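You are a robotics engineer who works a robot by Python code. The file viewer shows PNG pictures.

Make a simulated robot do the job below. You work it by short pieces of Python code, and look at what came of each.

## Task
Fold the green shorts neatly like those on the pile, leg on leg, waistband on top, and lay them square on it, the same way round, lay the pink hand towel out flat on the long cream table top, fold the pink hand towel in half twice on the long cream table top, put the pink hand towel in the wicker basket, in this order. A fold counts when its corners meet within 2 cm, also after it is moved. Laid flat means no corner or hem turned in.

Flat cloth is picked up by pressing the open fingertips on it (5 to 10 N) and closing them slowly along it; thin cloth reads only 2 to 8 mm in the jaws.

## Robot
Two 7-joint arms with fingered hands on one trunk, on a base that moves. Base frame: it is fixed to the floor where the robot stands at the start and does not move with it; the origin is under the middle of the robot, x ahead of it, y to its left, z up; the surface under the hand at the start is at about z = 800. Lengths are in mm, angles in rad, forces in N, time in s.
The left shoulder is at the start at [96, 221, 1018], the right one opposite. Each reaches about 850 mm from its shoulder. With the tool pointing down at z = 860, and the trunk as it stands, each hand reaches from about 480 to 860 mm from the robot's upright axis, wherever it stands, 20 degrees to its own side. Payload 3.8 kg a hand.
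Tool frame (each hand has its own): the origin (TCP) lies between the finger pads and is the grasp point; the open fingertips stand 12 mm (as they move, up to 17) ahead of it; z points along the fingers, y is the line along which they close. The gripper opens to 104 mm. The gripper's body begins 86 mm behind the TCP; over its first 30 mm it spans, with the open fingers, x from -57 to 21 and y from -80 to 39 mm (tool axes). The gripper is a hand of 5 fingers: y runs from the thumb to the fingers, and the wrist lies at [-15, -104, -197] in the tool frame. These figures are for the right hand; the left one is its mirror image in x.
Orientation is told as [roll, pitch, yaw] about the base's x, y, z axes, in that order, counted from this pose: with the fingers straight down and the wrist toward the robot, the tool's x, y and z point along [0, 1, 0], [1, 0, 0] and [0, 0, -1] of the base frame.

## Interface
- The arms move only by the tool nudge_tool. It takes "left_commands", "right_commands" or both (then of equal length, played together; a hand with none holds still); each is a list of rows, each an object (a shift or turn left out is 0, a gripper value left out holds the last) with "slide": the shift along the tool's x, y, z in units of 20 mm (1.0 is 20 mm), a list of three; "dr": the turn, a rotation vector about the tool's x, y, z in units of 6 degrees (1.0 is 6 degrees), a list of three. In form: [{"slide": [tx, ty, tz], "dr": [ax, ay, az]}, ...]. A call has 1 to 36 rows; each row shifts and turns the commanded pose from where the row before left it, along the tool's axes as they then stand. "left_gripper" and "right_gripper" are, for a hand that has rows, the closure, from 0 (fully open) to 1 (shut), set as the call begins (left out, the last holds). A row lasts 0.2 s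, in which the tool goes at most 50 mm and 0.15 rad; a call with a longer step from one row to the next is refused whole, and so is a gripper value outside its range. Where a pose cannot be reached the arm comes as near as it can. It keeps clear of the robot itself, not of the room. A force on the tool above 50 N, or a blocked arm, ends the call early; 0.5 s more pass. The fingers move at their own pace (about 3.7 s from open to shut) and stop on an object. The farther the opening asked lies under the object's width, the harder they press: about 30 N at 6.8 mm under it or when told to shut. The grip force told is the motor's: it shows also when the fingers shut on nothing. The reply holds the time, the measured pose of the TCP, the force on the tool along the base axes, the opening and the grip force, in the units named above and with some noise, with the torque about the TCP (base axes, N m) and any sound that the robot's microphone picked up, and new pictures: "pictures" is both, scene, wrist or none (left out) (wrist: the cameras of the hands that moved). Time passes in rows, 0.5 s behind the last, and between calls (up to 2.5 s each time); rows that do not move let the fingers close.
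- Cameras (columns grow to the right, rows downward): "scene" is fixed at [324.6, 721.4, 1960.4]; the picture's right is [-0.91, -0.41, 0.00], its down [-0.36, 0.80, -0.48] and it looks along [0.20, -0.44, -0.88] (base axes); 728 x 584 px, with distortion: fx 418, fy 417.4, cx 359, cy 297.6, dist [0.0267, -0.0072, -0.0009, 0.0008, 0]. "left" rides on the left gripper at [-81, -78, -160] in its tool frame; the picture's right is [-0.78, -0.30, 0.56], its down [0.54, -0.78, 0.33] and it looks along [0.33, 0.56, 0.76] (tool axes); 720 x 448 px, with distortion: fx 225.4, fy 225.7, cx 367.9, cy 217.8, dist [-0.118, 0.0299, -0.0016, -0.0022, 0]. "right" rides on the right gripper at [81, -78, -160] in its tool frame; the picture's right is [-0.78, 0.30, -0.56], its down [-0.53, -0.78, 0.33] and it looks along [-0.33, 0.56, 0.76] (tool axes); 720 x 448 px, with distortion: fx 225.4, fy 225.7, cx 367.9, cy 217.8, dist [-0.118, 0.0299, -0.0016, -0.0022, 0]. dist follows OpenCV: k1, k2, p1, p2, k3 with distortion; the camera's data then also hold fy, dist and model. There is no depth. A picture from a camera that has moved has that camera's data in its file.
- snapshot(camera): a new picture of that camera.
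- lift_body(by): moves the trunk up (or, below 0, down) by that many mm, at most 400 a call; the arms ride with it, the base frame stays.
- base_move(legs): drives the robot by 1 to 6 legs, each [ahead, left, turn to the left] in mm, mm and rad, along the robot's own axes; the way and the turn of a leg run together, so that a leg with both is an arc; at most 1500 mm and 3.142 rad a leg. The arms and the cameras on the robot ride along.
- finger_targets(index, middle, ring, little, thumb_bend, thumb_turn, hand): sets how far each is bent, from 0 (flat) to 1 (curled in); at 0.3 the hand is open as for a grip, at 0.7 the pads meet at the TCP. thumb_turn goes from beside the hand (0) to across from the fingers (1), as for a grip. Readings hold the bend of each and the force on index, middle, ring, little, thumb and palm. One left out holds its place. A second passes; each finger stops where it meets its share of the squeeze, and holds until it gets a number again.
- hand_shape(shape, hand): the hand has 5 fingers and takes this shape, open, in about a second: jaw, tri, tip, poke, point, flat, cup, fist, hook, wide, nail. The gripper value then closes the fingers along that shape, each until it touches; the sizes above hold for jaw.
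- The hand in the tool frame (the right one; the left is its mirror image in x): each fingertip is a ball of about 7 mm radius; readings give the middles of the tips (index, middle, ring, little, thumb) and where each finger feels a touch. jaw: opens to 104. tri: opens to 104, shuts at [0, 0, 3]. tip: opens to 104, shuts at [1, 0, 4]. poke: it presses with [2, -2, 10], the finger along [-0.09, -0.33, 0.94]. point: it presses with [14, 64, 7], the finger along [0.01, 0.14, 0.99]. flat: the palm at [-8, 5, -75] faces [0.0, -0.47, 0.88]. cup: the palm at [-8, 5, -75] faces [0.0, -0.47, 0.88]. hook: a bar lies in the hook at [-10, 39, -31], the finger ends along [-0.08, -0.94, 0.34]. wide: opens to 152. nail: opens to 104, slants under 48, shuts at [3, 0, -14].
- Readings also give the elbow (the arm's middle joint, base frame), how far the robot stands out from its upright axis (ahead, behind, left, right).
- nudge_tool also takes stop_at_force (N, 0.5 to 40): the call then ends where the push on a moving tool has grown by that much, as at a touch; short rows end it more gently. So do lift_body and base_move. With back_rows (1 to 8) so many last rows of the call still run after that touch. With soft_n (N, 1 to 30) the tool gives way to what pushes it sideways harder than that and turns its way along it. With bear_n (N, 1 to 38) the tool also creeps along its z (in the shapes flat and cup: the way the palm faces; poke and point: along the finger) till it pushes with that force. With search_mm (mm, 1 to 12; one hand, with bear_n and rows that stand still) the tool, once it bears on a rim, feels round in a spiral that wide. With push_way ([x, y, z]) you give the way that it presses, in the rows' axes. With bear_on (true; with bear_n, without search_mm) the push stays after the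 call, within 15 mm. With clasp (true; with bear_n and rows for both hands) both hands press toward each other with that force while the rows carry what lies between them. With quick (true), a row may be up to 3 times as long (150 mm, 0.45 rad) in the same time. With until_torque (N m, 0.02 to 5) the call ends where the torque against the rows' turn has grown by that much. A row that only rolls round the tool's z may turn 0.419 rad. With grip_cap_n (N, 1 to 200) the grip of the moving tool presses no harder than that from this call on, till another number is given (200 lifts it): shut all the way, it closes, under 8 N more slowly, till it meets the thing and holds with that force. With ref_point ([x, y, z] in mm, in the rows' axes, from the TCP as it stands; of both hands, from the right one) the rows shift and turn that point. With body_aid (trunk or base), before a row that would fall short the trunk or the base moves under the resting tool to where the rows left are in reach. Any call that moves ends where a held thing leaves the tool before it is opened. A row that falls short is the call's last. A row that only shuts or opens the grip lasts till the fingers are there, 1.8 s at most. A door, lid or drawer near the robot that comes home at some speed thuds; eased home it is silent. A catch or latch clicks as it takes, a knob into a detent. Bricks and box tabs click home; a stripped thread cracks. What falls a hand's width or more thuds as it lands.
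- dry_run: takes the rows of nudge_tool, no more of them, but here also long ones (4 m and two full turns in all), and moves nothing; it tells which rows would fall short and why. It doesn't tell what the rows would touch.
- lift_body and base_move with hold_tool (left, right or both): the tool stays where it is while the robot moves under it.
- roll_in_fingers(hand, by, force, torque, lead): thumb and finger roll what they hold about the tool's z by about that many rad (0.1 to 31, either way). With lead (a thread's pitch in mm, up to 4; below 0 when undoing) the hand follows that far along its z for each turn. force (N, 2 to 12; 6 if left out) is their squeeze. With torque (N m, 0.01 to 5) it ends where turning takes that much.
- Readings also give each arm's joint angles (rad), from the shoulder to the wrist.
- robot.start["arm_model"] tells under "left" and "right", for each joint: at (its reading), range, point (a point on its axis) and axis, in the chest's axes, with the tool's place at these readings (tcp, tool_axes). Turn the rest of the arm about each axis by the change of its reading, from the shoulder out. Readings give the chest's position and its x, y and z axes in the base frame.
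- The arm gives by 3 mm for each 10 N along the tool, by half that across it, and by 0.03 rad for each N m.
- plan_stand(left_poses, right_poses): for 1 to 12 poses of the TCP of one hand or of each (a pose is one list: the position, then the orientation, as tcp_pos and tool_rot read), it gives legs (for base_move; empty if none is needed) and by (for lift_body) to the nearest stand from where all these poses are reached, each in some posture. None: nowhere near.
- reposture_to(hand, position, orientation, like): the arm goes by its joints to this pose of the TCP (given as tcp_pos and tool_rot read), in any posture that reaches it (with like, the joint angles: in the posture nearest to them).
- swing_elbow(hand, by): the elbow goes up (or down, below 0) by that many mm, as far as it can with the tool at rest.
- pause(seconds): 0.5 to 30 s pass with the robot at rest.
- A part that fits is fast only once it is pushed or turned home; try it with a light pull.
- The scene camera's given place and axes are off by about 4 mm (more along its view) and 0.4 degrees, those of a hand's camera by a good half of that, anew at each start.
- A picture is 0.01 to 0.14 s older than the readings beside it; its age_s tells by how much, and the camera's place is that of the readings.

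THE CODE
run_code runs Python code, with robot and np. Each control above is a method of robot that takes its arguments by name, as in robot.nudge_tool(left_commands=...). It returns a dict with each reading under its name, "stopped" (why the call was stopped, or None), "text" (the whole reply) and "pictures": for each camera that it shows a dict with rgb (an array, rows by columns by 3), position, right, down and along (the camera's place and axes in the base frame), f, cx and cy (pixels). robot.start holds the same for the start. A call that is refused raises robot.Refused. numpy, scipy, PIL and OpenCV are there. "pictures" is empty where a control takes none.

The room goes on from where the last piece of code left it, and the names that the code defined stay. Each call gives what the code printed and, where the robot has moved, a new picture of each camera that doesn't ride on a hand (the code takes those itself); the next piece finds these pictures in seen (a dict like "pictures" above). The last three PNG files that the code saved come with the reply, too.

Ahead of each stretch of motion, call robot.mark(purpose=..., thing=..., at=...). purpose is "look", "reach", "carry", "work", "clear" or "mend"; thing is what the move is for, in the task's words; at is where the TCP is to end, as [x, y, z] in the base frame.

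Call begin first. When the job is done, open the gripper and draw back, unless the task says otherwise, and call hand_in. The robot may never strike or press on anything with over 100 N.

Request:
begin()

```text
The code runs in /workdir/runs/start0.
time_s: 0.0
left_tcp_pos: [392.1, 300.8, 1083.3]
left_tool_rot: [-0.007, 0.005, -0.003]
left_ft_force: [0.0, 0.0, 0.0]
left_torque: [0.0, 0.0, 0.0]
left_gripper_width: 103.7
left_finger_force: 0.0
left_shape: jaw
left_bend: [0.3, 0.3, 0.3, 0.3, 0.3, 0.97]
left_finger forces: [0.1, 0.1, 0.1, 0.1, 0.0, 0.1]
left_fingertips: [[-5.9, 58.3, 3.2], [11.1, 59.0, 3.9], [28.0, 60.0, 0.5], [44.4, 57.4, -19.0], [0.2, -59.8, 1.2]]
left_joint angles: [2.534, 1.468, -1.279, 2.182, 1.758, -1.817, 0.74]
left_elbow: [137.2, 508.9, 1060.0]
right_tcp_pos: [476.4, -109.9, 1058.9]
right_tool_rot: [0.0, -0.002, 0.003]
right_ft_force: [0.0, 0.0, 0.0]
right_torque: [0.0, 0.0, 0.0]
right_gripper_width: 103.7
right_finger_force: 0.1
right_shape: jaw
right_bend: [0.3, 0.3, 0.3, 0.3, 0.3, 0.97]
right_finger forces: [0.0, 0.0, 0.0, 0.1, 0.1, 0.0]
right_fingertips: [[5.7, 58.2, 2.5], [-11.1, 59.3, 4.0], [-27.9, 59.5, 0.0], [-42.3, 56.4, -19.2], [0.5, -59.3, 1.8]]
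right_joint angles: [2.435, 0.834, -1.401, 2.039, 1.562, -1.688, 1.194]
right_elbow: [278.1, -418.1, 1136.9]
trunk travel left (down, up): [-113.0, 343.0]
robot x, y, heading: [0.3, 0.5, 0.004]
stands out: [550.0, 320.0, 580.0, 480.0]
chest position: [57.7, 0.2, 1029.9]
chest axes: [[0.9534, 0.0, -0.3016], [0.0, 1.0, -0.0001], [0.3016, 0.0, 0.9534]]
at 0 s; pictures: scene
```

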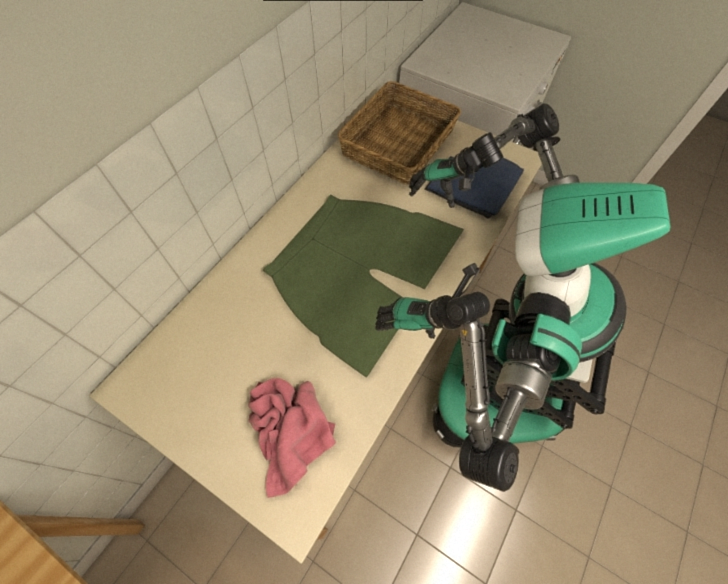

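```python
import numpy as np, cv2, json
from PIL import Image
print(robot.start.keys())
print(robot.start['pictures'].keys())
for k,v in robot.start['pictures']['scene'].items():
    if k!='rgb': print(k,v)
print(robot.start['arm_model'])
S=robot.snapshot(camera='scene'); L=robot.snapshot(camera='left'); R=robot.snapshot(camera='right')
print(S.keys())
for n,r in (('scene',S),('left',L),('right',R)):
    p=r['pictures'][n]
    print({k:v for k,v in p.items() if k!='rgb'})
    im=Image.fromarray(p['rgb'])
    im.resize((im.width*2,im.height*2),Image.LANCZOS).save(n+'.png')
```

```text
dict_keys(['stopped', 'text', 'time_s', 'left_tcp_pos', 'left_tool_rot', 'left_ft_force', 'left_torque', 'left_gripper_width', 'left_finger_force', 'left_shape', 'left_bend', 'left_finger forces', 'left_fingertips', 'left_joint angles', 'left_elbow', 'right_tcp_pos', 'right_tool_rot', 'right_ft_force', 'right_torque', 'right_gripper_width', 'right_finger_force', 'right_shape', 'right_bend', 'right_finger forces', 'right_fingertips', 'right_joint angles', 'right_elbow', 'trunk travel left (down, up)', 'robot x, y, heading', 'stands out', 'chest position', 'chest axes', 'pictures', 'arm_model'])
dict_keys(['scene', 'right', 'left'])
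position [ 324.6  721.4 1960.4]
right [-0.9133 -0.4073  0.    ]
down [-0.3566  0.7996 -0.4832]
along [ 0.1968 -0.4413 -0.8755]
f 418.0
cx 359.0
cy 297.6
fy 417.4
dist [ 0.0267 -0.0072 -0.0009  0.0008  0.    ]
model radial
age_s 0.021
{'left': {'at': [2.53509, 1.46712, -1.27968, 2.18131, 1.75807, -1.81602, 0.7395], 'range': [[-1.15192, 2.96706], [-0.40143, 2.56563], [-2.56563, 2.56563], [0.03491, 2.51327], [-2.86234, 2.86234], [-2.00713, 2.00713], [-3.00197, 3.00197]], 'point': [[39.6, 152.0, 0.2], [39.6, 221.0, 0.2], [44.8, 308.2, 7.6], [65.9, 508.6, 53.0], [95.4, 462.6, 147.4], [144.0, 317.3, 309.5], [188.7, 317.0, 277.4]], 'axis': [[0.0, -1.0, -0.0001], [-0.8218, 0.0, 0.5698], [-0.0589, -0.9946, -0.0851], [0.9499, -0.0297, -0.3113], [-0.2178, 0.6514, -0.7268], [-0.3972, -0.7394, -0.5436], [-0.8119, 0.007, 0.5837]], 'slides': [False, False, False, False, False, False, False], 'tcp': [302.3, 300.8, 152.3], 'tool_axes': [[0.0052, 1.0, -0.0048], [0.9548, -0.0035, 0.2972], [0.2972, -0.0061, -0.9548]]}, 'right': {'at': [2.43386, 0.83427, -1.40167, 2.03767, 1.5619, -1.68721, 1.1945], 'range': [[-1.15192, 2.96706], [-0.40143, 2.56563], [-2.56563, 2.56563], [0.03491, 2.51327], [-2.86234, 2.86234], [-2.00713, 2.00713], [-3.00197, 3.00197]], 'point': [[39.6, -152.1, 0.2], [39.6, -221.2, 0.2], [77.9, -286.1, 44.9], [177.4, -417.9, 168.9], [205.4, -331.6, 229.4], [230.6, -125.4, 310.5], [275.5, -125.3, 278.7]], 'axis': [[0.0, -1.0, -0.0001], [0.7601, 0.0, -0.6498], [0.4365, -0.7409, 0.5105], [-0.8303, -0.1131, 0.5458], [0.1131, 0.9247, 0.3636], [0.5384, -0.3646, 0.7598], [0.8163, 0.0016, -0.5777]], 'slides': [False, False, False, False, False, False, False], 'tcp': [390.0, -110.1, 154.3], 'tool_axes': [[-0.0031, 1.0, -0.0016], [0.9526, 0.0035, 0.3043], [0.3043, -0.0006, -0.9526]]}}
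dict_keys(['stopped', 'text', 'taken', 'pictures'])
{'position': array([ 324.6,  721.4, 1960.4]), 'right': array([-0.9133, -0.4073,  0.    ]), 'down': array([-0.3566,  0.7996, -0.4832]), 'along': array([ 0.1968, -0.4413, -0.8755]), 'f': 418.0, 'cx': 359.0, 'cy': 297.6, 'fy': 417.4, 'dist': array([ 0.0267, -0.0072, -0.0009,  0.0008,  0.    ]), 'model': 'radial', 'age_s': 0.021}
{'position': array([ 314. ,  223.3, 1242.5]), 'right': array([-0.3006, -0.7784, -0.5512]), 'down': array([-0.7762,  0.5355, -0.333 ]), 'along': array([ 0.5543,  0.3277, -0.7651]), 'f': 225.4, 'cx': 367.9, 'cy': 217.8, 'fy': 225.7, 'dist': array([-0.118 ,  0.0299, -0.0016, -0.0022,  0.    ]), 'model': 'radial', 'age_s': 0.018}
{'position': array([ 396.5,  -29.7, 1217.8]), 'right': array([ 0.2966, -0.7748,  0.5583]), 'down': array([-0.7736, -0.5377, -0.3352]), 'along': array([ 0.56  , -0.3325, -0.7589]), 'f': 225.4, 'cx': 367.9, 'cy': 217.8, 'fy': 225.7, 'dist': array([-0.118 ,  0.0299, -0.0016, -0.0022,  0.    ]), 'model': 'radial', 'age_s': 0.03}
at 0 s; pictures: scene.png, left.png, right.png
```

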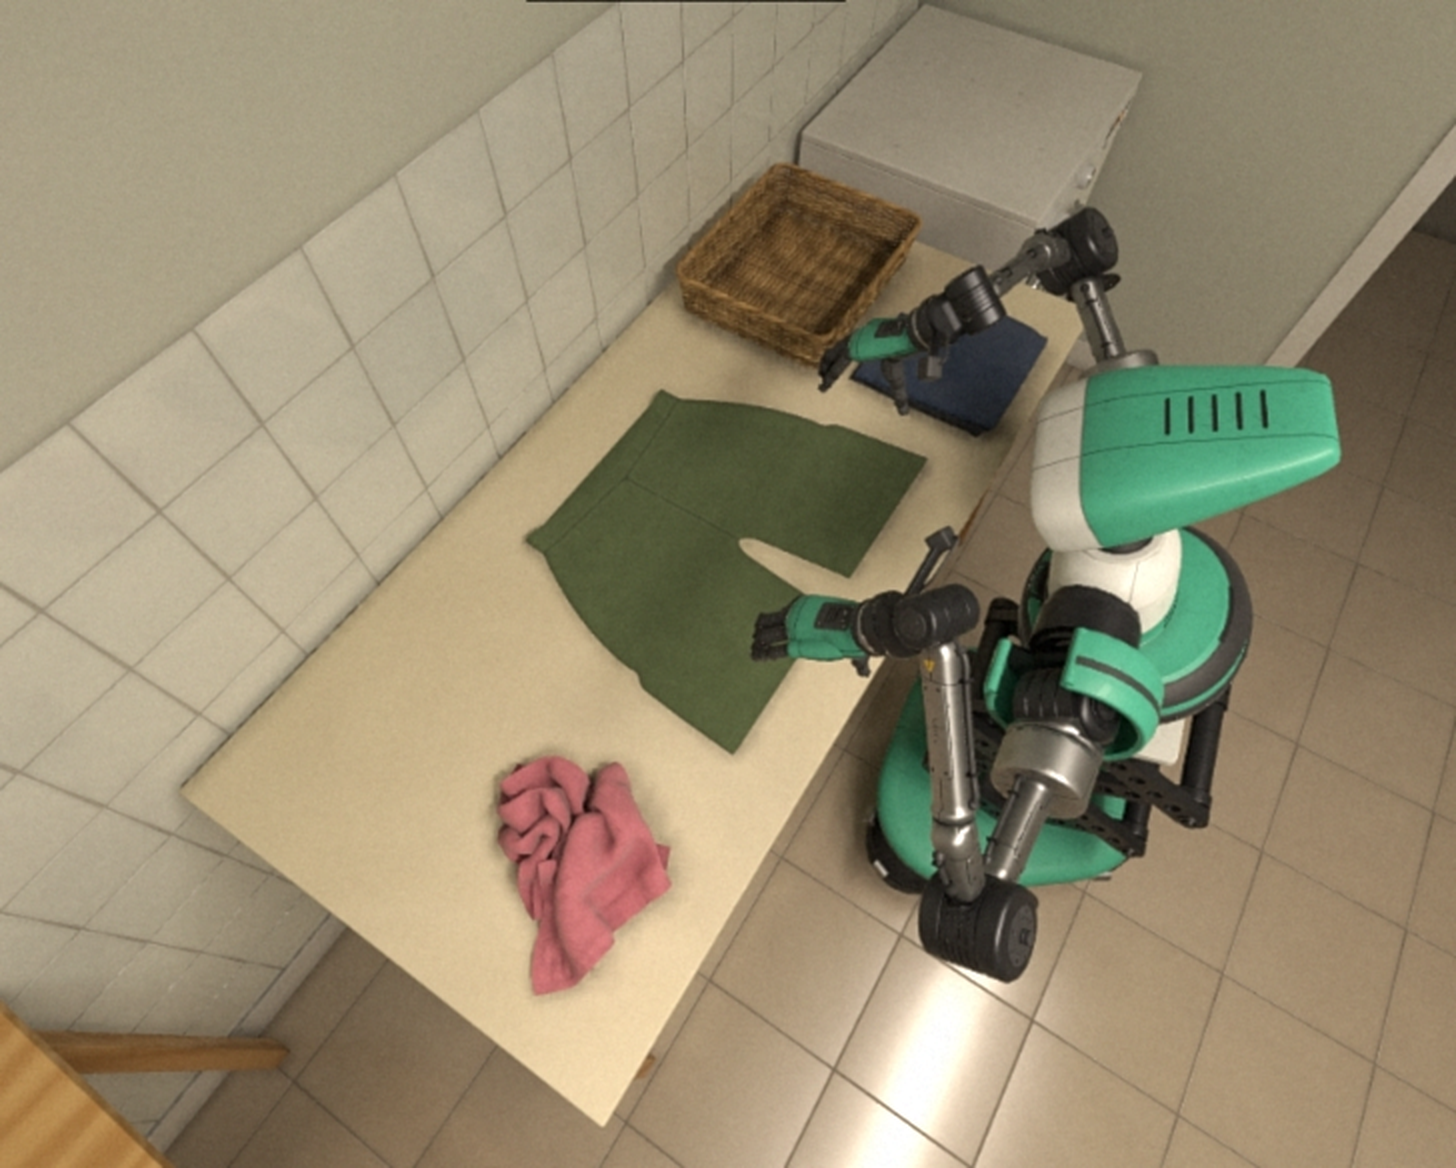

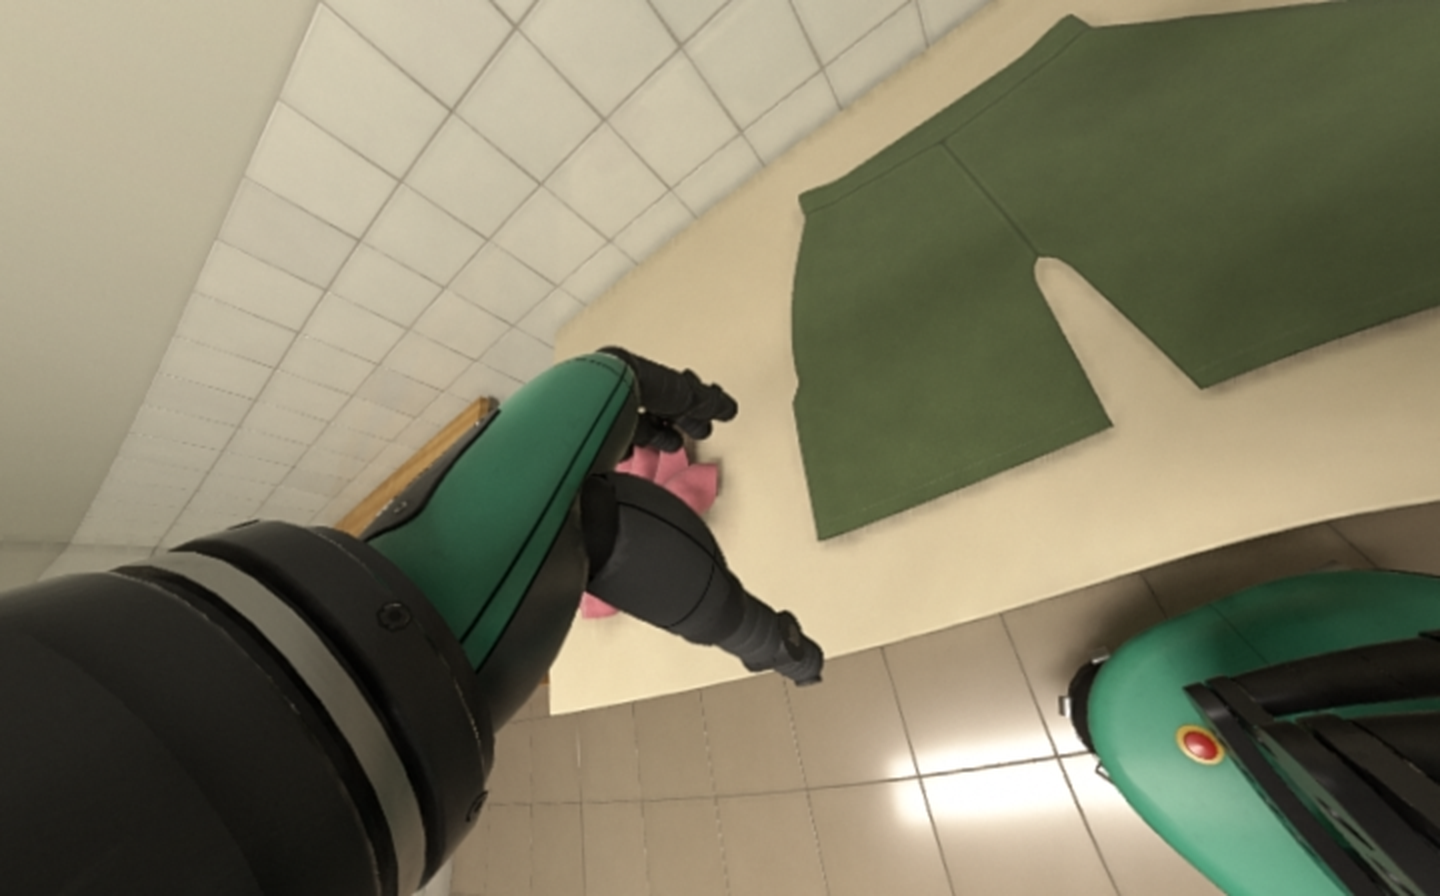

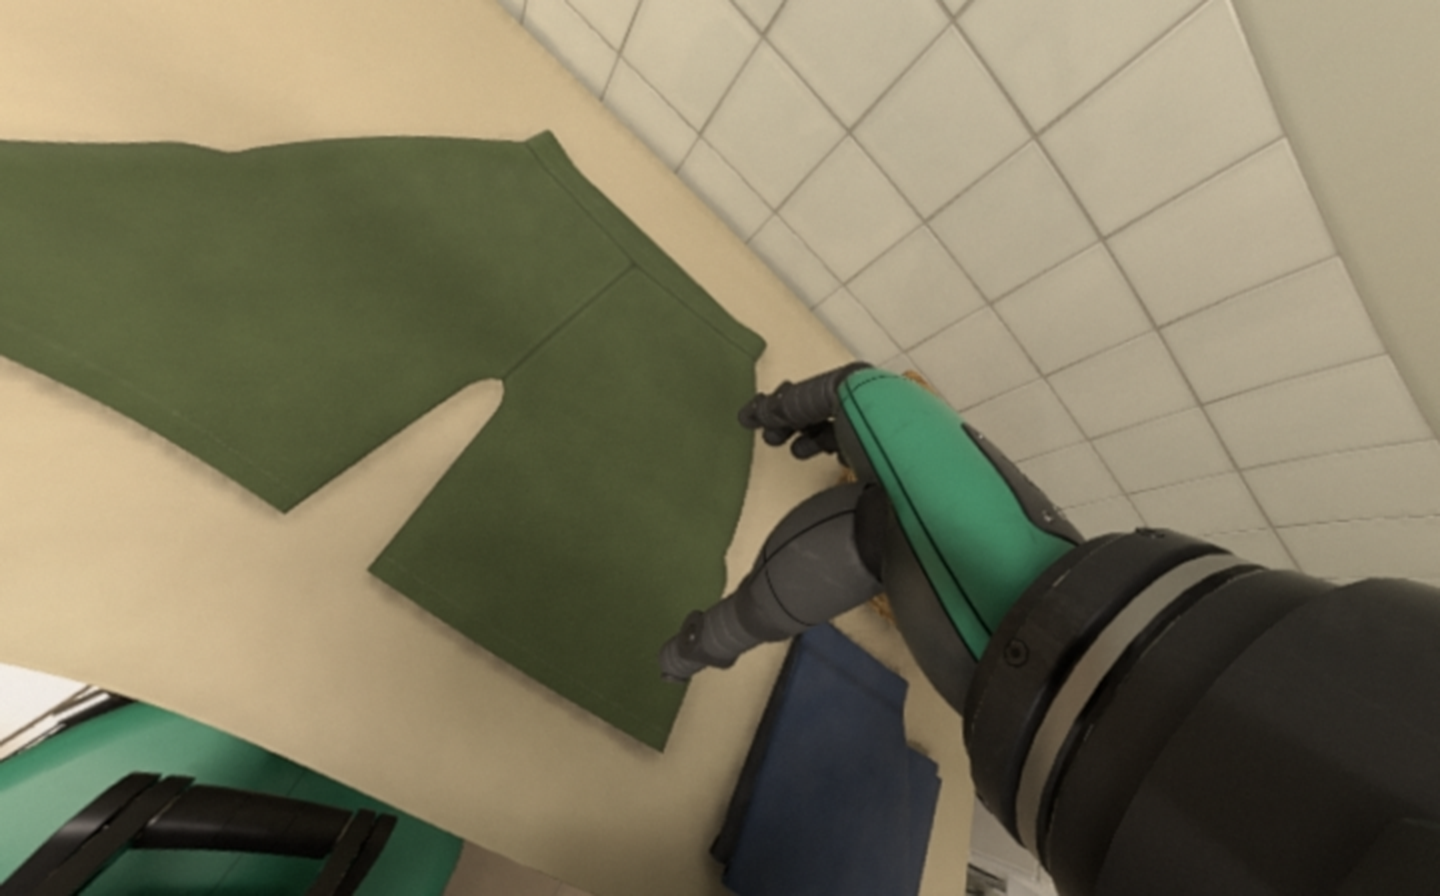

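```python
from PIL import ImageDraw
from scipy.spatial.transform import Rotation as Rot
def camM(p): return np.array([p['right'],p['down'],p['along']],float)
def camK(p): return np.array([[p['f'],0,p['cx']],[0,p.get('fy',p['f']),p['cy']],[0,0,1.]])
def proj(p,P):
    P=np.asarray(P,float); sh=P.shape[:-1]; P=P.reshape(-1,3)
    c=(P-p['position'])@camM(p).T
    z=np.maximum(c[:,2],1e-3); x=c[:,0]/z; y=c[:,1]/z
    k1,k2,p1,p2,k3=p['dist']; r2=x*x+y*y
    d=1+k1*r2+k2*r2**2+k3*r2**3
    xd=x*d+2*p1*x*y+p2*(r2+2*x*x); yd=y*d+p1*(r2+2*y*y)+2*p2*x*y
    u=p['f']*xd+p['cx']; v=p['fy']*yd+p['cy']
    bad=(c[:,2]<1)|(r2>(6 if p['f']<300 else 2.5))
    u[bad]=-1e4; v[bad]=-1e4
    return np.stack([u,v],-1).reshape(sh+(2,))
def ray(p,u,v):
    n=cv2.undistortPointsIter(np.array([[[u,v]]],float),camK(p),np.array(p['dist'],float),None,None,(cv2.TERM_CRITERIA_COUNT|cv2.TERM_CRITERIA_EPS,100,1e-9))[0,0]
    d=camM(p).T@np.array([n[0],n[1],1.]); return d/np.linalg.norm(d)
def bp(p,u,v,z=800):
    d=ray(p,u,v); t=(z-p['position'][2])/d[2]; return p['position']+t*d
def tri(obs):
    A=np.zeros((3,3)); b=np.zeros(3)
    for p,u,v in obs:
        d=ray(p,u,v); M=np.eye(3)-np.outer(d,d); A+=M; b+=M@p['position']
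    X=np.linalg.solve(A,b)
    res=[np.linalg.norm(np.cross(X-p['position'],ray(p,u,v))) for p,u,v in obs]
    return X,res
def ortho(p,x0,x1,y0,y1,z=800,s=1.0,grid=50,gamma=1.0,name=None,pts=None):
    # image: up = +x, left = +y
    H=int((x1-x0)*s); W=int((y1-y0)*s)
    xs=x1-(np.arange(H)+.5)/s; ys=y1-(np.arange(W)+.5)/s
    X,Y=np.meshgrid(xs,ys,indexing='ij')
    uv=proj(p,np.stack([X,Y,np.full_like(X,z)],-1)).astype(np.float32)
    im=cv2.remap(p['rgb'],uv[...,0],uv[...,1],cv2.INTER_CUBIC)
    if gamma!=1: im=(255*(im/255.)**gamma).astype(np.uint8)
    if not grid: 
        if name: Image.fromarray(im).save(name)
        return im
    I=Image.fromarray(im); D=ImageDraw.Draw(I,'RGBA')
    for x in range(int(np.ceil(x0/grid))*grid,int(x1)+1,grid):
        r=(x1-x)*s; D.line([(0,r),(W,r)],fill=(0,255,255,70)); D.text((2,r+1),str(x),fill=(255,255,0))
    for y in range(int(np.ceil(y0/grid))*grid,int(y1)+1,grid):
        c=(y1-y)*s; D.line([(c,0),(c,H)],fill=(0,255,255,70)); D.text((c+2,1),str(y),fill=(255,255,0))
    if pts is not None:
        for q in pts:
            c=(y1-q[1])*s; r=(x1-q[0])*s; D.ellipse([c-3,r-3,c+3,r+3],outline=(255,0,0))
    if name: I.save(name)
    return np.array(I)
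def crop(p,u0,v0,u1,v1,k=5,gamma=1.0,name='crop.png'):
    im=p['rgb'][v0:v1,u0:u1]
    im=(255*(im/255.)**gamma).astype(np.uint8)
    Image.fromarray(im).resize(((u1-u0)*k,(v1-v0)*k),Image.BICUBIC).save(name)
s0=S['pictures']['scene']; l0=L['pictures']['left']; r0=R['pictures']['right']
for nm,obs in dict(hemLin=[(l0,1112/2,427/2),(r0,286/2,514/2)],hemRin=[(s0,849/2,577/2),(l0,1203/2,388/2),(r0,369/2,570/2)],
  wL=[(s0,526/2,539/2),(l0,799/2,195/2),(r0,549/2,129/2)], wR=[(s0,662/2,390/2),(l0,1071/2,14/2),(r0,767/2,345/2)],
  hemLo=[(s0,734/2,754/2),(l0,819/2,541/2)],hemRo=[(s0,927/2,458/2),(r0,663/2,752/2)],crotch=[(s0,740/2,540/2),(l0,1039/2,257/2),(r0,502/2,379/2)]).items():
    X,res=tri([(p,u-.25,v-.25) for p,u,v in obs]); print(nm,X.round(1),np.round(res,1))
ortho(s0,200,1150,-900,1150,s=0.75,grid=100,name='o1.png')
ortho(r0,250,750,-800,-300,z=825,s=2,gamma=0.55,name='o2.png')
ortho(s0,250,750,-800,-300,z=825,s=2,gamma=0.55,name='o3.png')
```

```text
hemLin [418.4  88.8 807.6] [1.9 1.9]
hemRin [408.6  22.5 808.5] [2.4 3.3 2.6]
wL [906.9 176.1 824.3] [3.3 4.  1.2]
wR [ 843.8 -197.7  824. ] [2.2 3.2 1.7]
hemLo [459.3 366.2 805.6] [0.6 0.6]
hemRo [ 368.4 -255.1  805.4] [2.9 2.9]
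crotch [594.6  30.9 812.6] [3.  2.3 2.1]
at 0 s; pictures: o1.png, o2.png, o3.png
```

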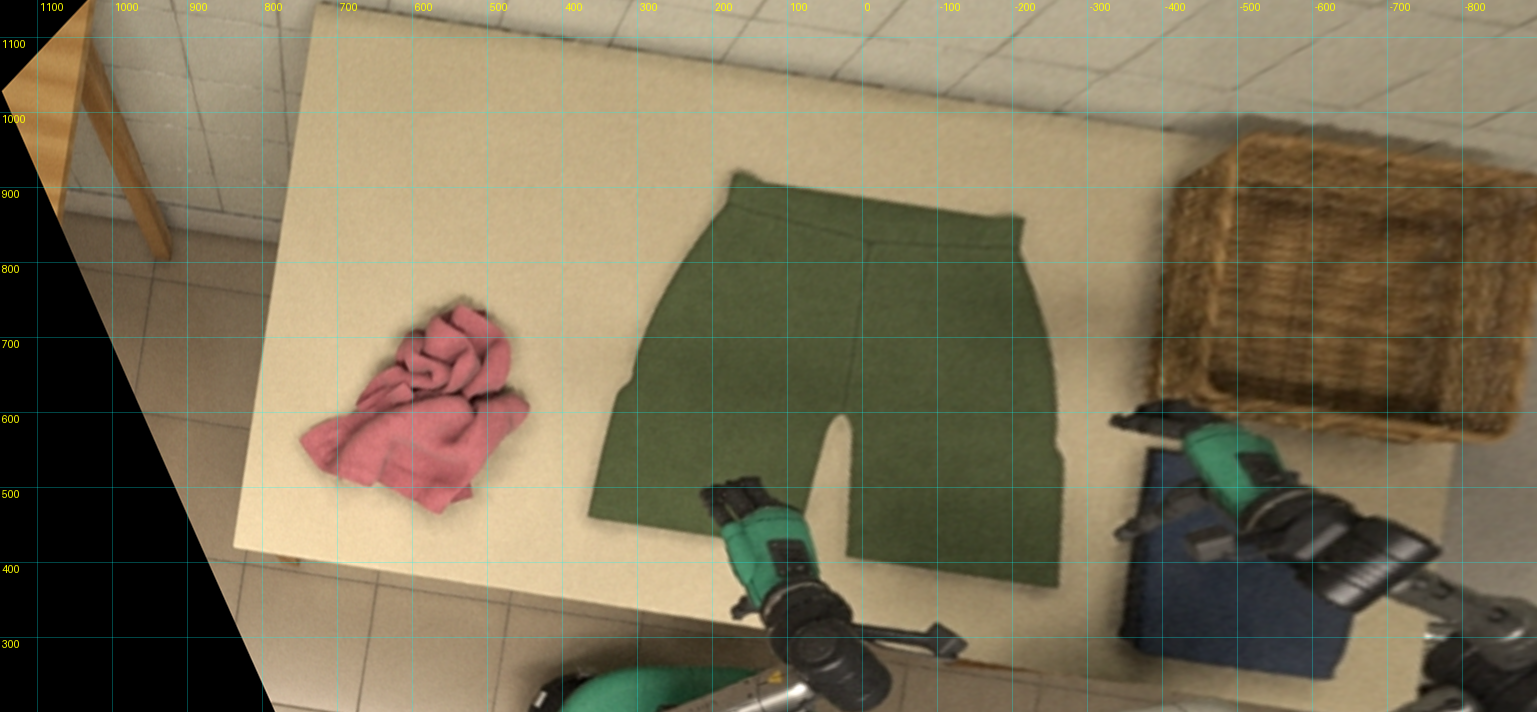

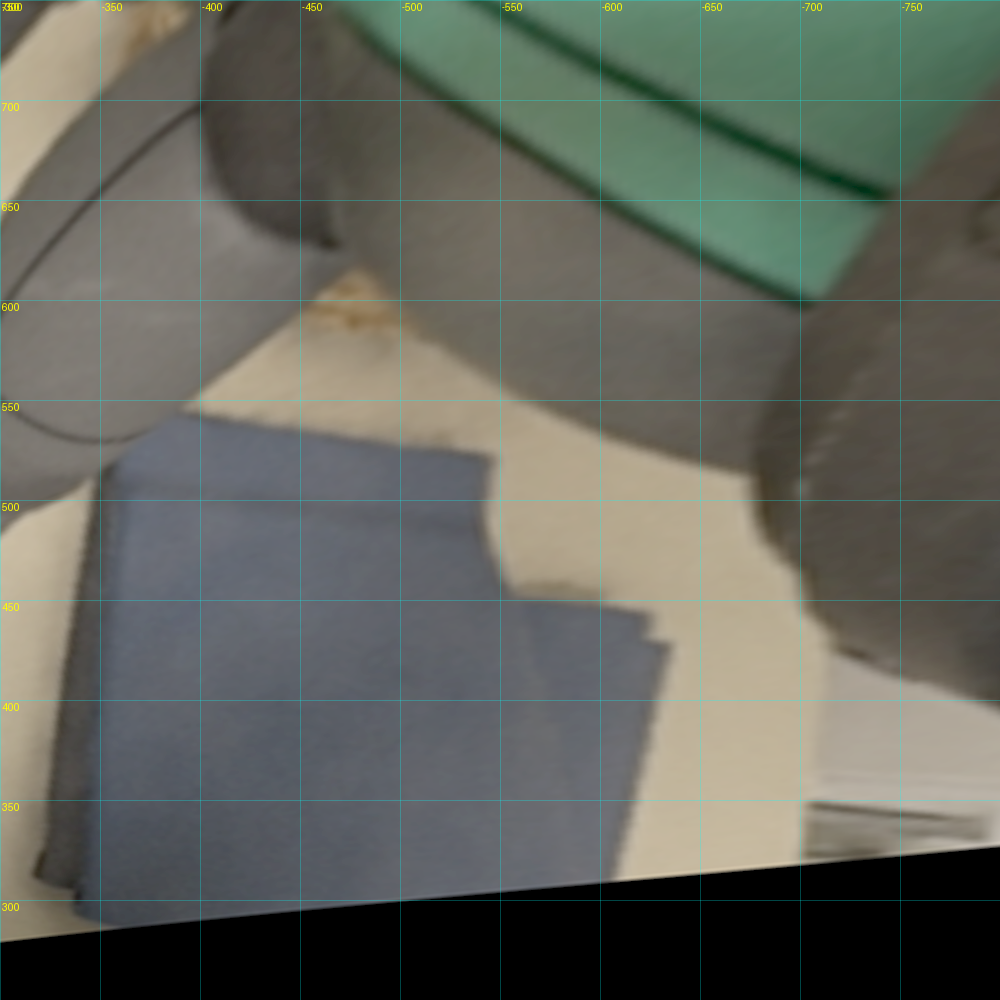

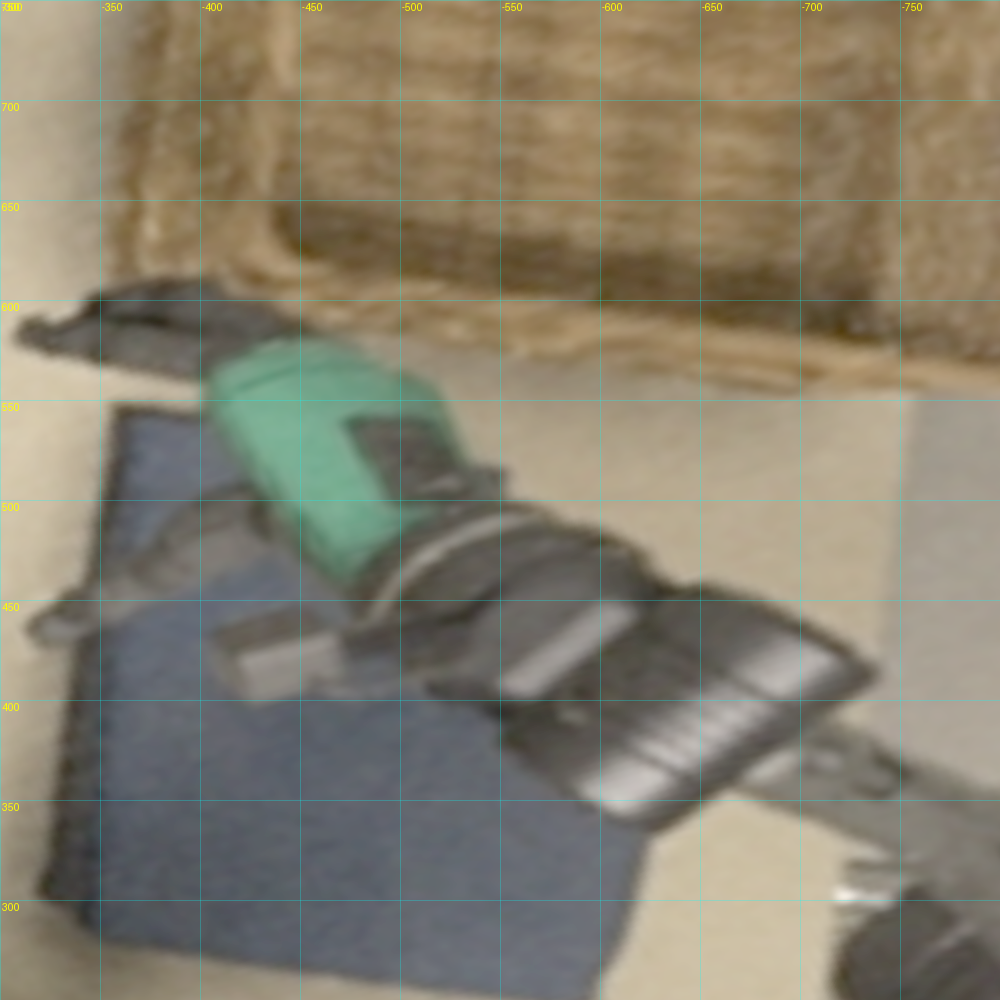

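```python
def snap(c,n=6):
    ps=[robot.snapshot(camera=c)['pictures'][c] for _ in range(n)]
    p=dict(ps[-1]); p['rgb']=np.mean([q['rgb'].astype(float) for q in ps],0).round().astype(np.uint8); return p
s0=snap('scene',10); r0=snap('right',10); l0=snap('left',10)
crop(r0,340,300,500,448,k=7,gamma=0.5,name='c1.png')
crop(s0,410,140,540,230,k=9,gamma=0.5,name='c2.png')
crop(s0,235,365,350,505,k=8,gamma=1,name='c3.png')
print(S['text'])
```

```text
taken
at 0 s; pictures: c1.png, c2.png, c3.png
```

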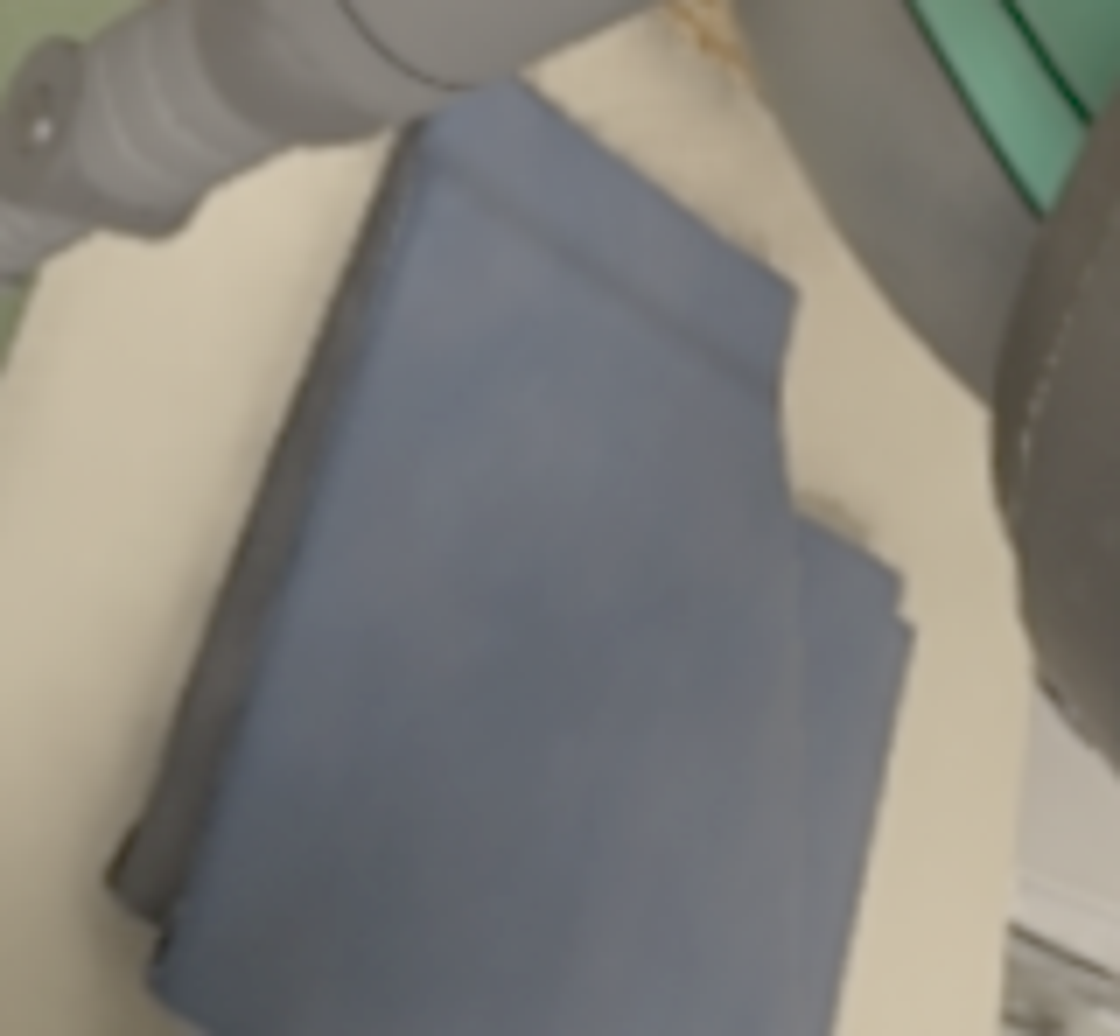

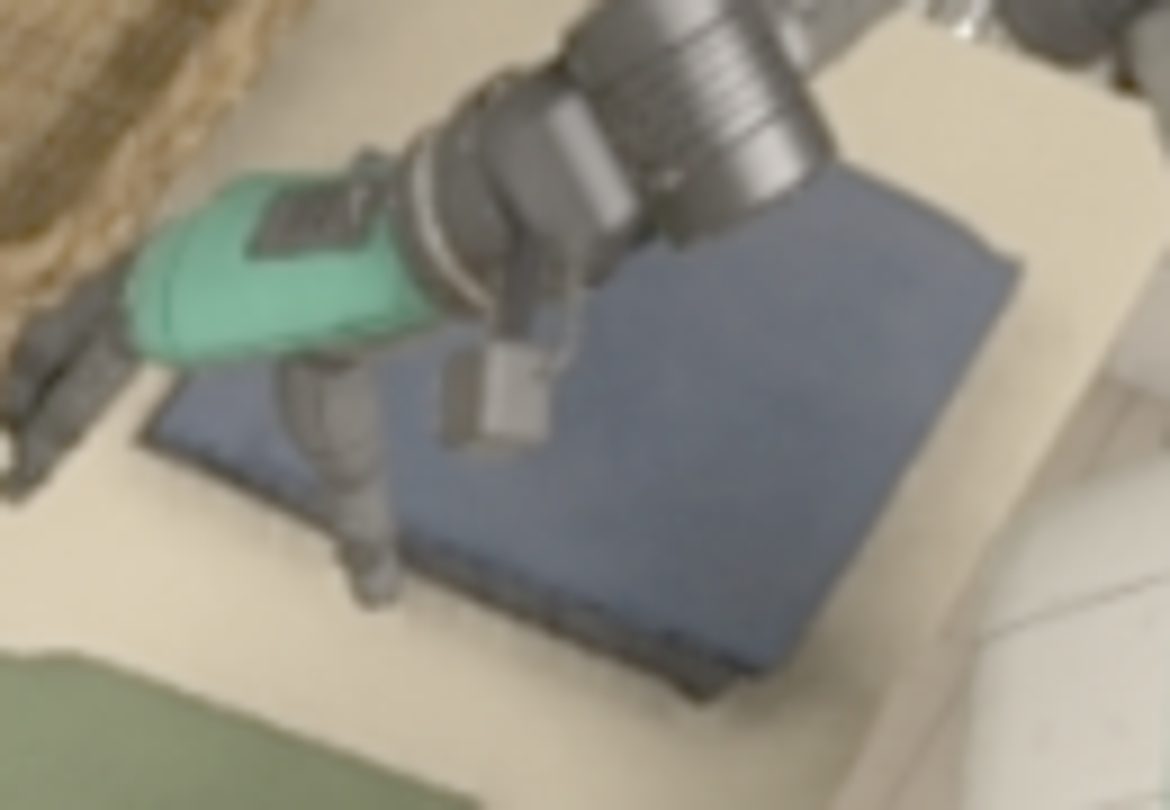

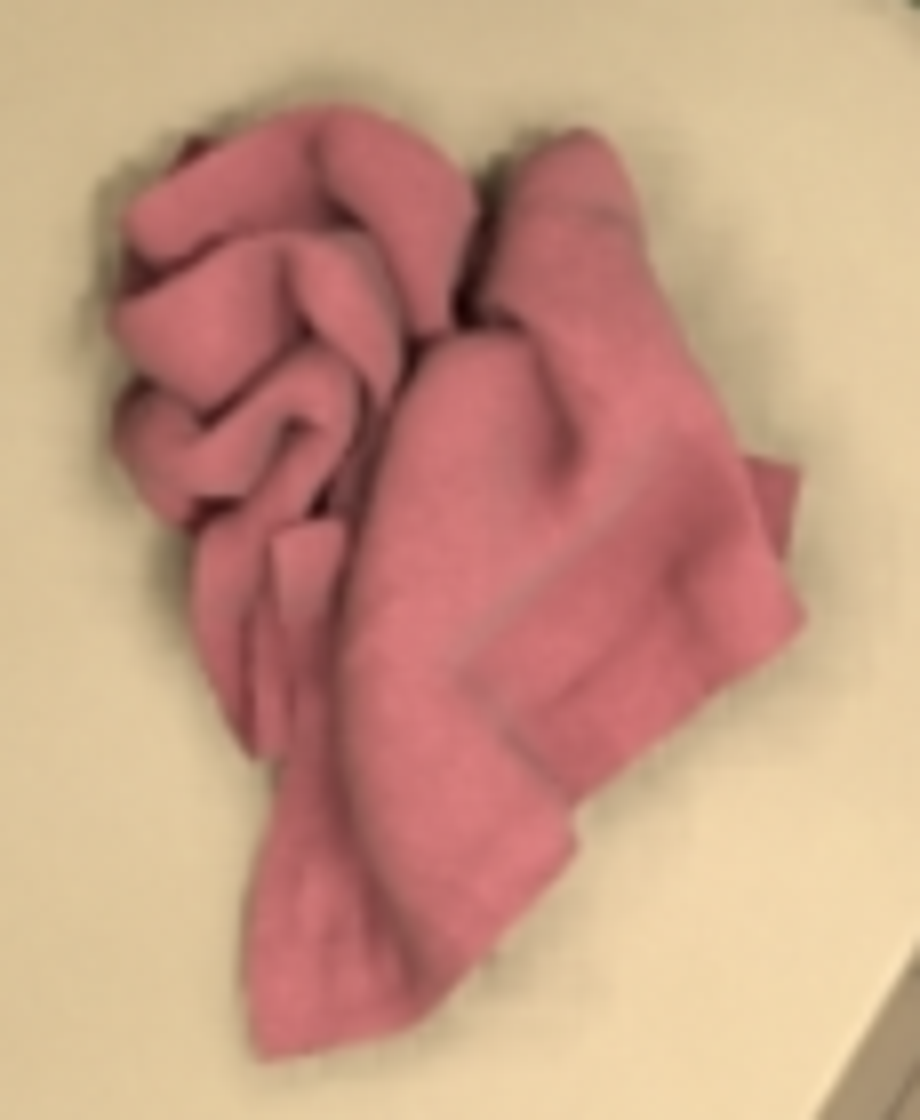

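```python
R0=np.array([[0,1,0],[1,0,0],[0,0,-1.]]).T
def rpy2R(r): return Rot.from_euler('xyz',r).as_matrix()@R0
def R2rpy(R): return Rot.from_matrix(R@R0.T).as_euler('xyz')
AM=robot.start['arm_model']
def rotm(a,t):
    K=np.array([[0,-a[2],a[1]],[a[2],0,-a[0]],[-a[1],a[0],0]]); return np.eye(3)+np.sin(t)*K+(1-np.cos(t))*K@K
AMp={}
for h in AM:
    m=AM[h]; ax=np.array(m['axis'],float); ax/=np.linalg.norm(ax,axis=1)[:,None]
    U_,_,V_=np.linalg.svd(np.array(m['tool_axes']).T)
    AMp[h]=dict(at=np.array(m['at']),rng=np.array(m['range']),pt=np.array(m['point'],float),ax=ax,tcp=np.array(m['tcp'],float),R=U_@V_)
def fk(h,q):
    m=AMp[h]; R=np.eye(3); t=np.zeros(3); P=[];A=[]
    for i in range(7):
        P.append(R@m['pt'][i]+t); A.append(R@m['ax'][i])
        Ri=rotm(m['ax'][i],q[i]-m['at'][i]); ti=m['pt'][i]-Ri@m['pt'][i]
        t=R@ti+t; R=R@Ri
    return R@m['tcp']+t,R@m['R'],np.array(P),np.array(A)
def ik(h,p,Rt,q0,it=60,margin=0.03):
    m=AMp[h]; q=np.array(q0,float); lo=m['rng'][:,0]+margin; hi=m['rng'][:,1]-margin
    for k in range(it):
        t,R,P,A=fk(h,q)
        e=np.r_[(p-t)/300,Rot.from_matrix(Rt@R.T).as_rotvec()]
        if np.linalg.norm(e)<1e-3 and k>3: break
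        J=np.r_[np.cross(A,t-P).T/300,A.T]
        free=np.ones(7,bool)
        for _ in range(3):
            Jf=J*free; Ji=Jf.T@np.linalg.inv(Jf@Jf.T+0.003*np.eye(6))
            mid=(lo+hi)/2; g=-0.3*((q-mid)/((hi-lo)/2))**5*free
            dq=Ji@e+(np.eye(7)-Ji@Jf)@g*(1 if k<it-15 else 0)
            s=np.abs(dq).max(); 
            if s>0.3: dq*=0.3/s
            bad=((q+dq<lo)&(q<=lo+1e-6))|((q+dq>hi)&(q>=hi-1e-6))
            if not (bad&free).any(): break
            free&=~bad
        q=np.clip(q+dq,lo,hi)
    t,R,P,A=fk(h,q)
    return q,np.linalg.norm(p-t),np.linalg.norm(Rot.from_matrix(Rt@R.T).as_rotvec()),P
st=robot.start
Cp=np.array(st['chest position']); CR=np.array(st['chest axes']).T
for h in ('left','right'):
    t,R,P,A=fk(h,st[h+'_joint angles']); print(h,(CR@t+Cp).round(1),R2rpy(CR@R).round(3)); print((P@CR.T+Cp).round(0))
# table frame
e1=bp(s0,604/2-.25,1127/2-.25,801); e2=bp(s0,181/2-.25,793/2-.25,801); e3=bp(s0,537.8,151.5,801); e4=bp(s0,652/2,300/2,801)
print(e1,e2,e3,e4)
print(np.degrees(np.arctan2(*(e2-e1)[[1,0]])),np.degrees(np.arctan2(*(e1-e3)[[1,0]]))-90,np.degrees(np.arctan2(*(e2-e4)[[1,0]]))-90)
for nm,obs in dict(navyNL=[(r0,361.4-.5,440.7-.5),(s0,495-.5,214.4-.5)],greyNL=[(r0,355.4-.5,425.7-.5),(s0,488.3-.5,217.8-.5)]).items():
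    X,res=tri(obs); print(nm,X.round(1),np.round(res,1))
print(robot.plan_stand(left_poses=[[459,366,805,0,0,0],[368,-255,805,0,0,0]],right_poses=[[907,176,805,0,0,0],[844,-198,805,0,0,0]]))
print(robot.plan_stand(right_poses=[[459,366,805,0,0,0],[368,-255,805,0,0,0]],left_poses=[[907,176,805,0,0,0],[844,-198,805,0,0,0]]))
```

```text
left [ 391.6  301.3 1083.5] [-0.006  0.006 -0.002]
[[  96.  152. 1018.]
 [  96.  221. 1018.]
 [ 103.  308. 1024.]
 [ 136.  509. 1060.]
 [ 193.  463. 1141.]
 [ 288.  318. 1281.]
 [ 321.  317. 1237.]]
right [ 475.6 -109.8 1059.8] [-0.002 -0.004  0.005]
[[  96. -152. 1018.]
 [  96. -221. 1018.]
 [ 145. -286. 1049.]
 [ 278. -418. 1138.]
 [ 322. -331. 1187.]
 [ 370. -125. 1257.]
 [ 404. -125. 1213.]]
[418.84029823 838.29891423 801.        ] [1139.76966853  728.26641808  801.        ] [ 215.46139821 -738.09267693  801.        ] [ 972.71278201 -414.08679448  801.        ]
-8.677851081508082 -7.351433152727083 -8.319917104637852
navyNL [ 287.1 -354.6  810.1] [4.1 4.1]
greyNL [ 304.5 -338.5  802. ] [3.9 3.9]
{'stopped': None, 'text': 'legs: [[150.0, 150.0, 0.0], [0.0, 0.0, 1.571]]\nby: 0.0', 'legs': [[150.0, 150.0, 0.0], [0.0, 0.0, 1.571]], 'by': 0.0, 'pictures': {}}
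{'stopped': None, 'text': 'legs: None\nby: None', 'legs': None, 'by': None, 'pictures': {}}
at 0 s; pictures: scene
```

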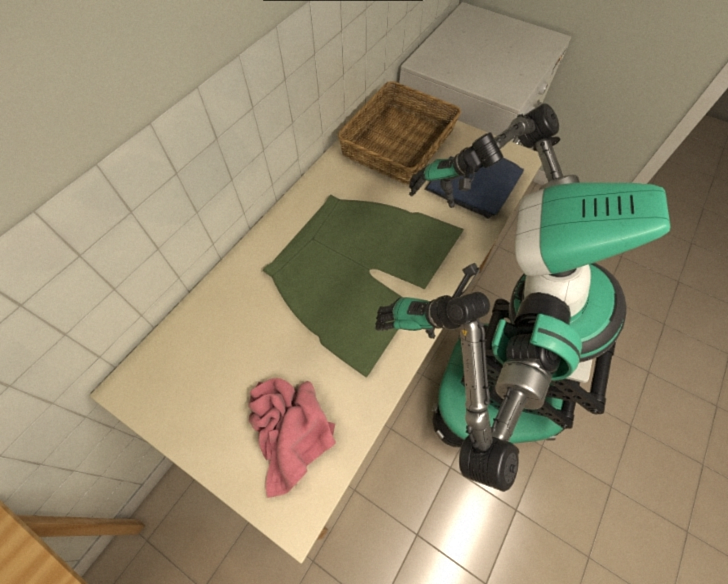

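```python
crop(s0,420,180,680,470,k=4,gamma=0.6,name='c1.png')
ortho(s0,-500,700,-900,1100,z=0,s=0.7,grid=100,gamma=0.6,name='o1.png')
ortho(l0,-300,700,-900,1100,z=0,s=0.7,grid=100,gamma=0.6,name='o2.png')
def rows_between(p0,R0_,p1,R1,n):
    rows=[]; rv=Rot.from_matrix(R0_.T@R1).as_rotvec()/n; R=R0_.copy()
    for i in range(n):
        rows.append(dict(slide=list(R.T@(np.array(p1)-p0)/n/20),dr=list(rv/np.radians(6)))); R=R@Rot.from_rotvec(rv).as_matrix()
    return rows
pr=np.array(st['right_tcp_pos']); Rr=rpy2R(st['right_tool_rot'])
for tgt,rp in (([900,-198,812],[0,0,0]),([890,170,812],[0,0,0.5]),([380,-240,812],[0,0,0]),([380,-240,812],[0,0,1.2])):
    print(tgt,robot.dry_run(right_commands=rows_between(pr,Rr,tgt,rpy2R(rp),10))['text'])
```

```text
[900, -198, 812] right hand would fall short: row 9, 10 (row 9: the arm is stretched; short by 41.0 mm and 0.0 rad; no clear posture reaches the last pose from here; it does with the base 200.0 mm ahead and 0.0 to the left; with body_aid the robot looks for a place from which the rows are in reach)
right fingertips at the last pose, as now bent (base frame): [[958.0, -192.0, 810.0], [959.0, -209.0, 809.0], [959.0, -226.0, 813.0], [957.0, -241.0, 832.0], [841.0, -198.0, 811.0]]
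[890, 170, 812] right hand would fall short: row 7, 8, 9, 10 (row 7: the arm is stretched; short by 14.0 mm and 0.017 rad; no clear posture reaches the last pose from here; it does with the base 300.0 mm ahead and 0.0 to the left; with body_aid the robot looks for a place from which the rows are in reach)
right fingertips at the last pose, as now bent (base frame): [[938.0, 203.0, 810.0], [947.0, 189.0, 809.0], [955.0, 174.0, 813.0], [960.0, 160.0, 832.0], [838.0, 142.0, 811.0]]
[380, -240, 812] right hand would fall short: row 6, 7, 8, 9, 10 (row 6: joint 4 at its end (1 is at the shoulder); short by 19.0 mm and 0.0 rad; the last pose is in reach with the trunk moved by 100.0 mm; with body_aid the robot looks for a place from which the rows are in reach)
right fingertips at the last pose, as now bent (base frame): [[438.0, -234.0, 809.0], [439.0, -251.0, 808.0], [439.0, -268.0, 812.0], [437.0, -283.0, 831.0], [321.0, -240.0, 810.0]]
[380, -240, 812] every row is in reach
right fingertips at the last pose, as now bent (base frame): [[395.0, -184.0, 809.0], [412.0, -189.0, 808.0], [427.0, -195.0, 812.0], [441.0, -203.0, 831.0], [359.0, -295.0, 810.0]]
at 0 s; pictures: scene, c1.png, o1.png, o2.png
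```

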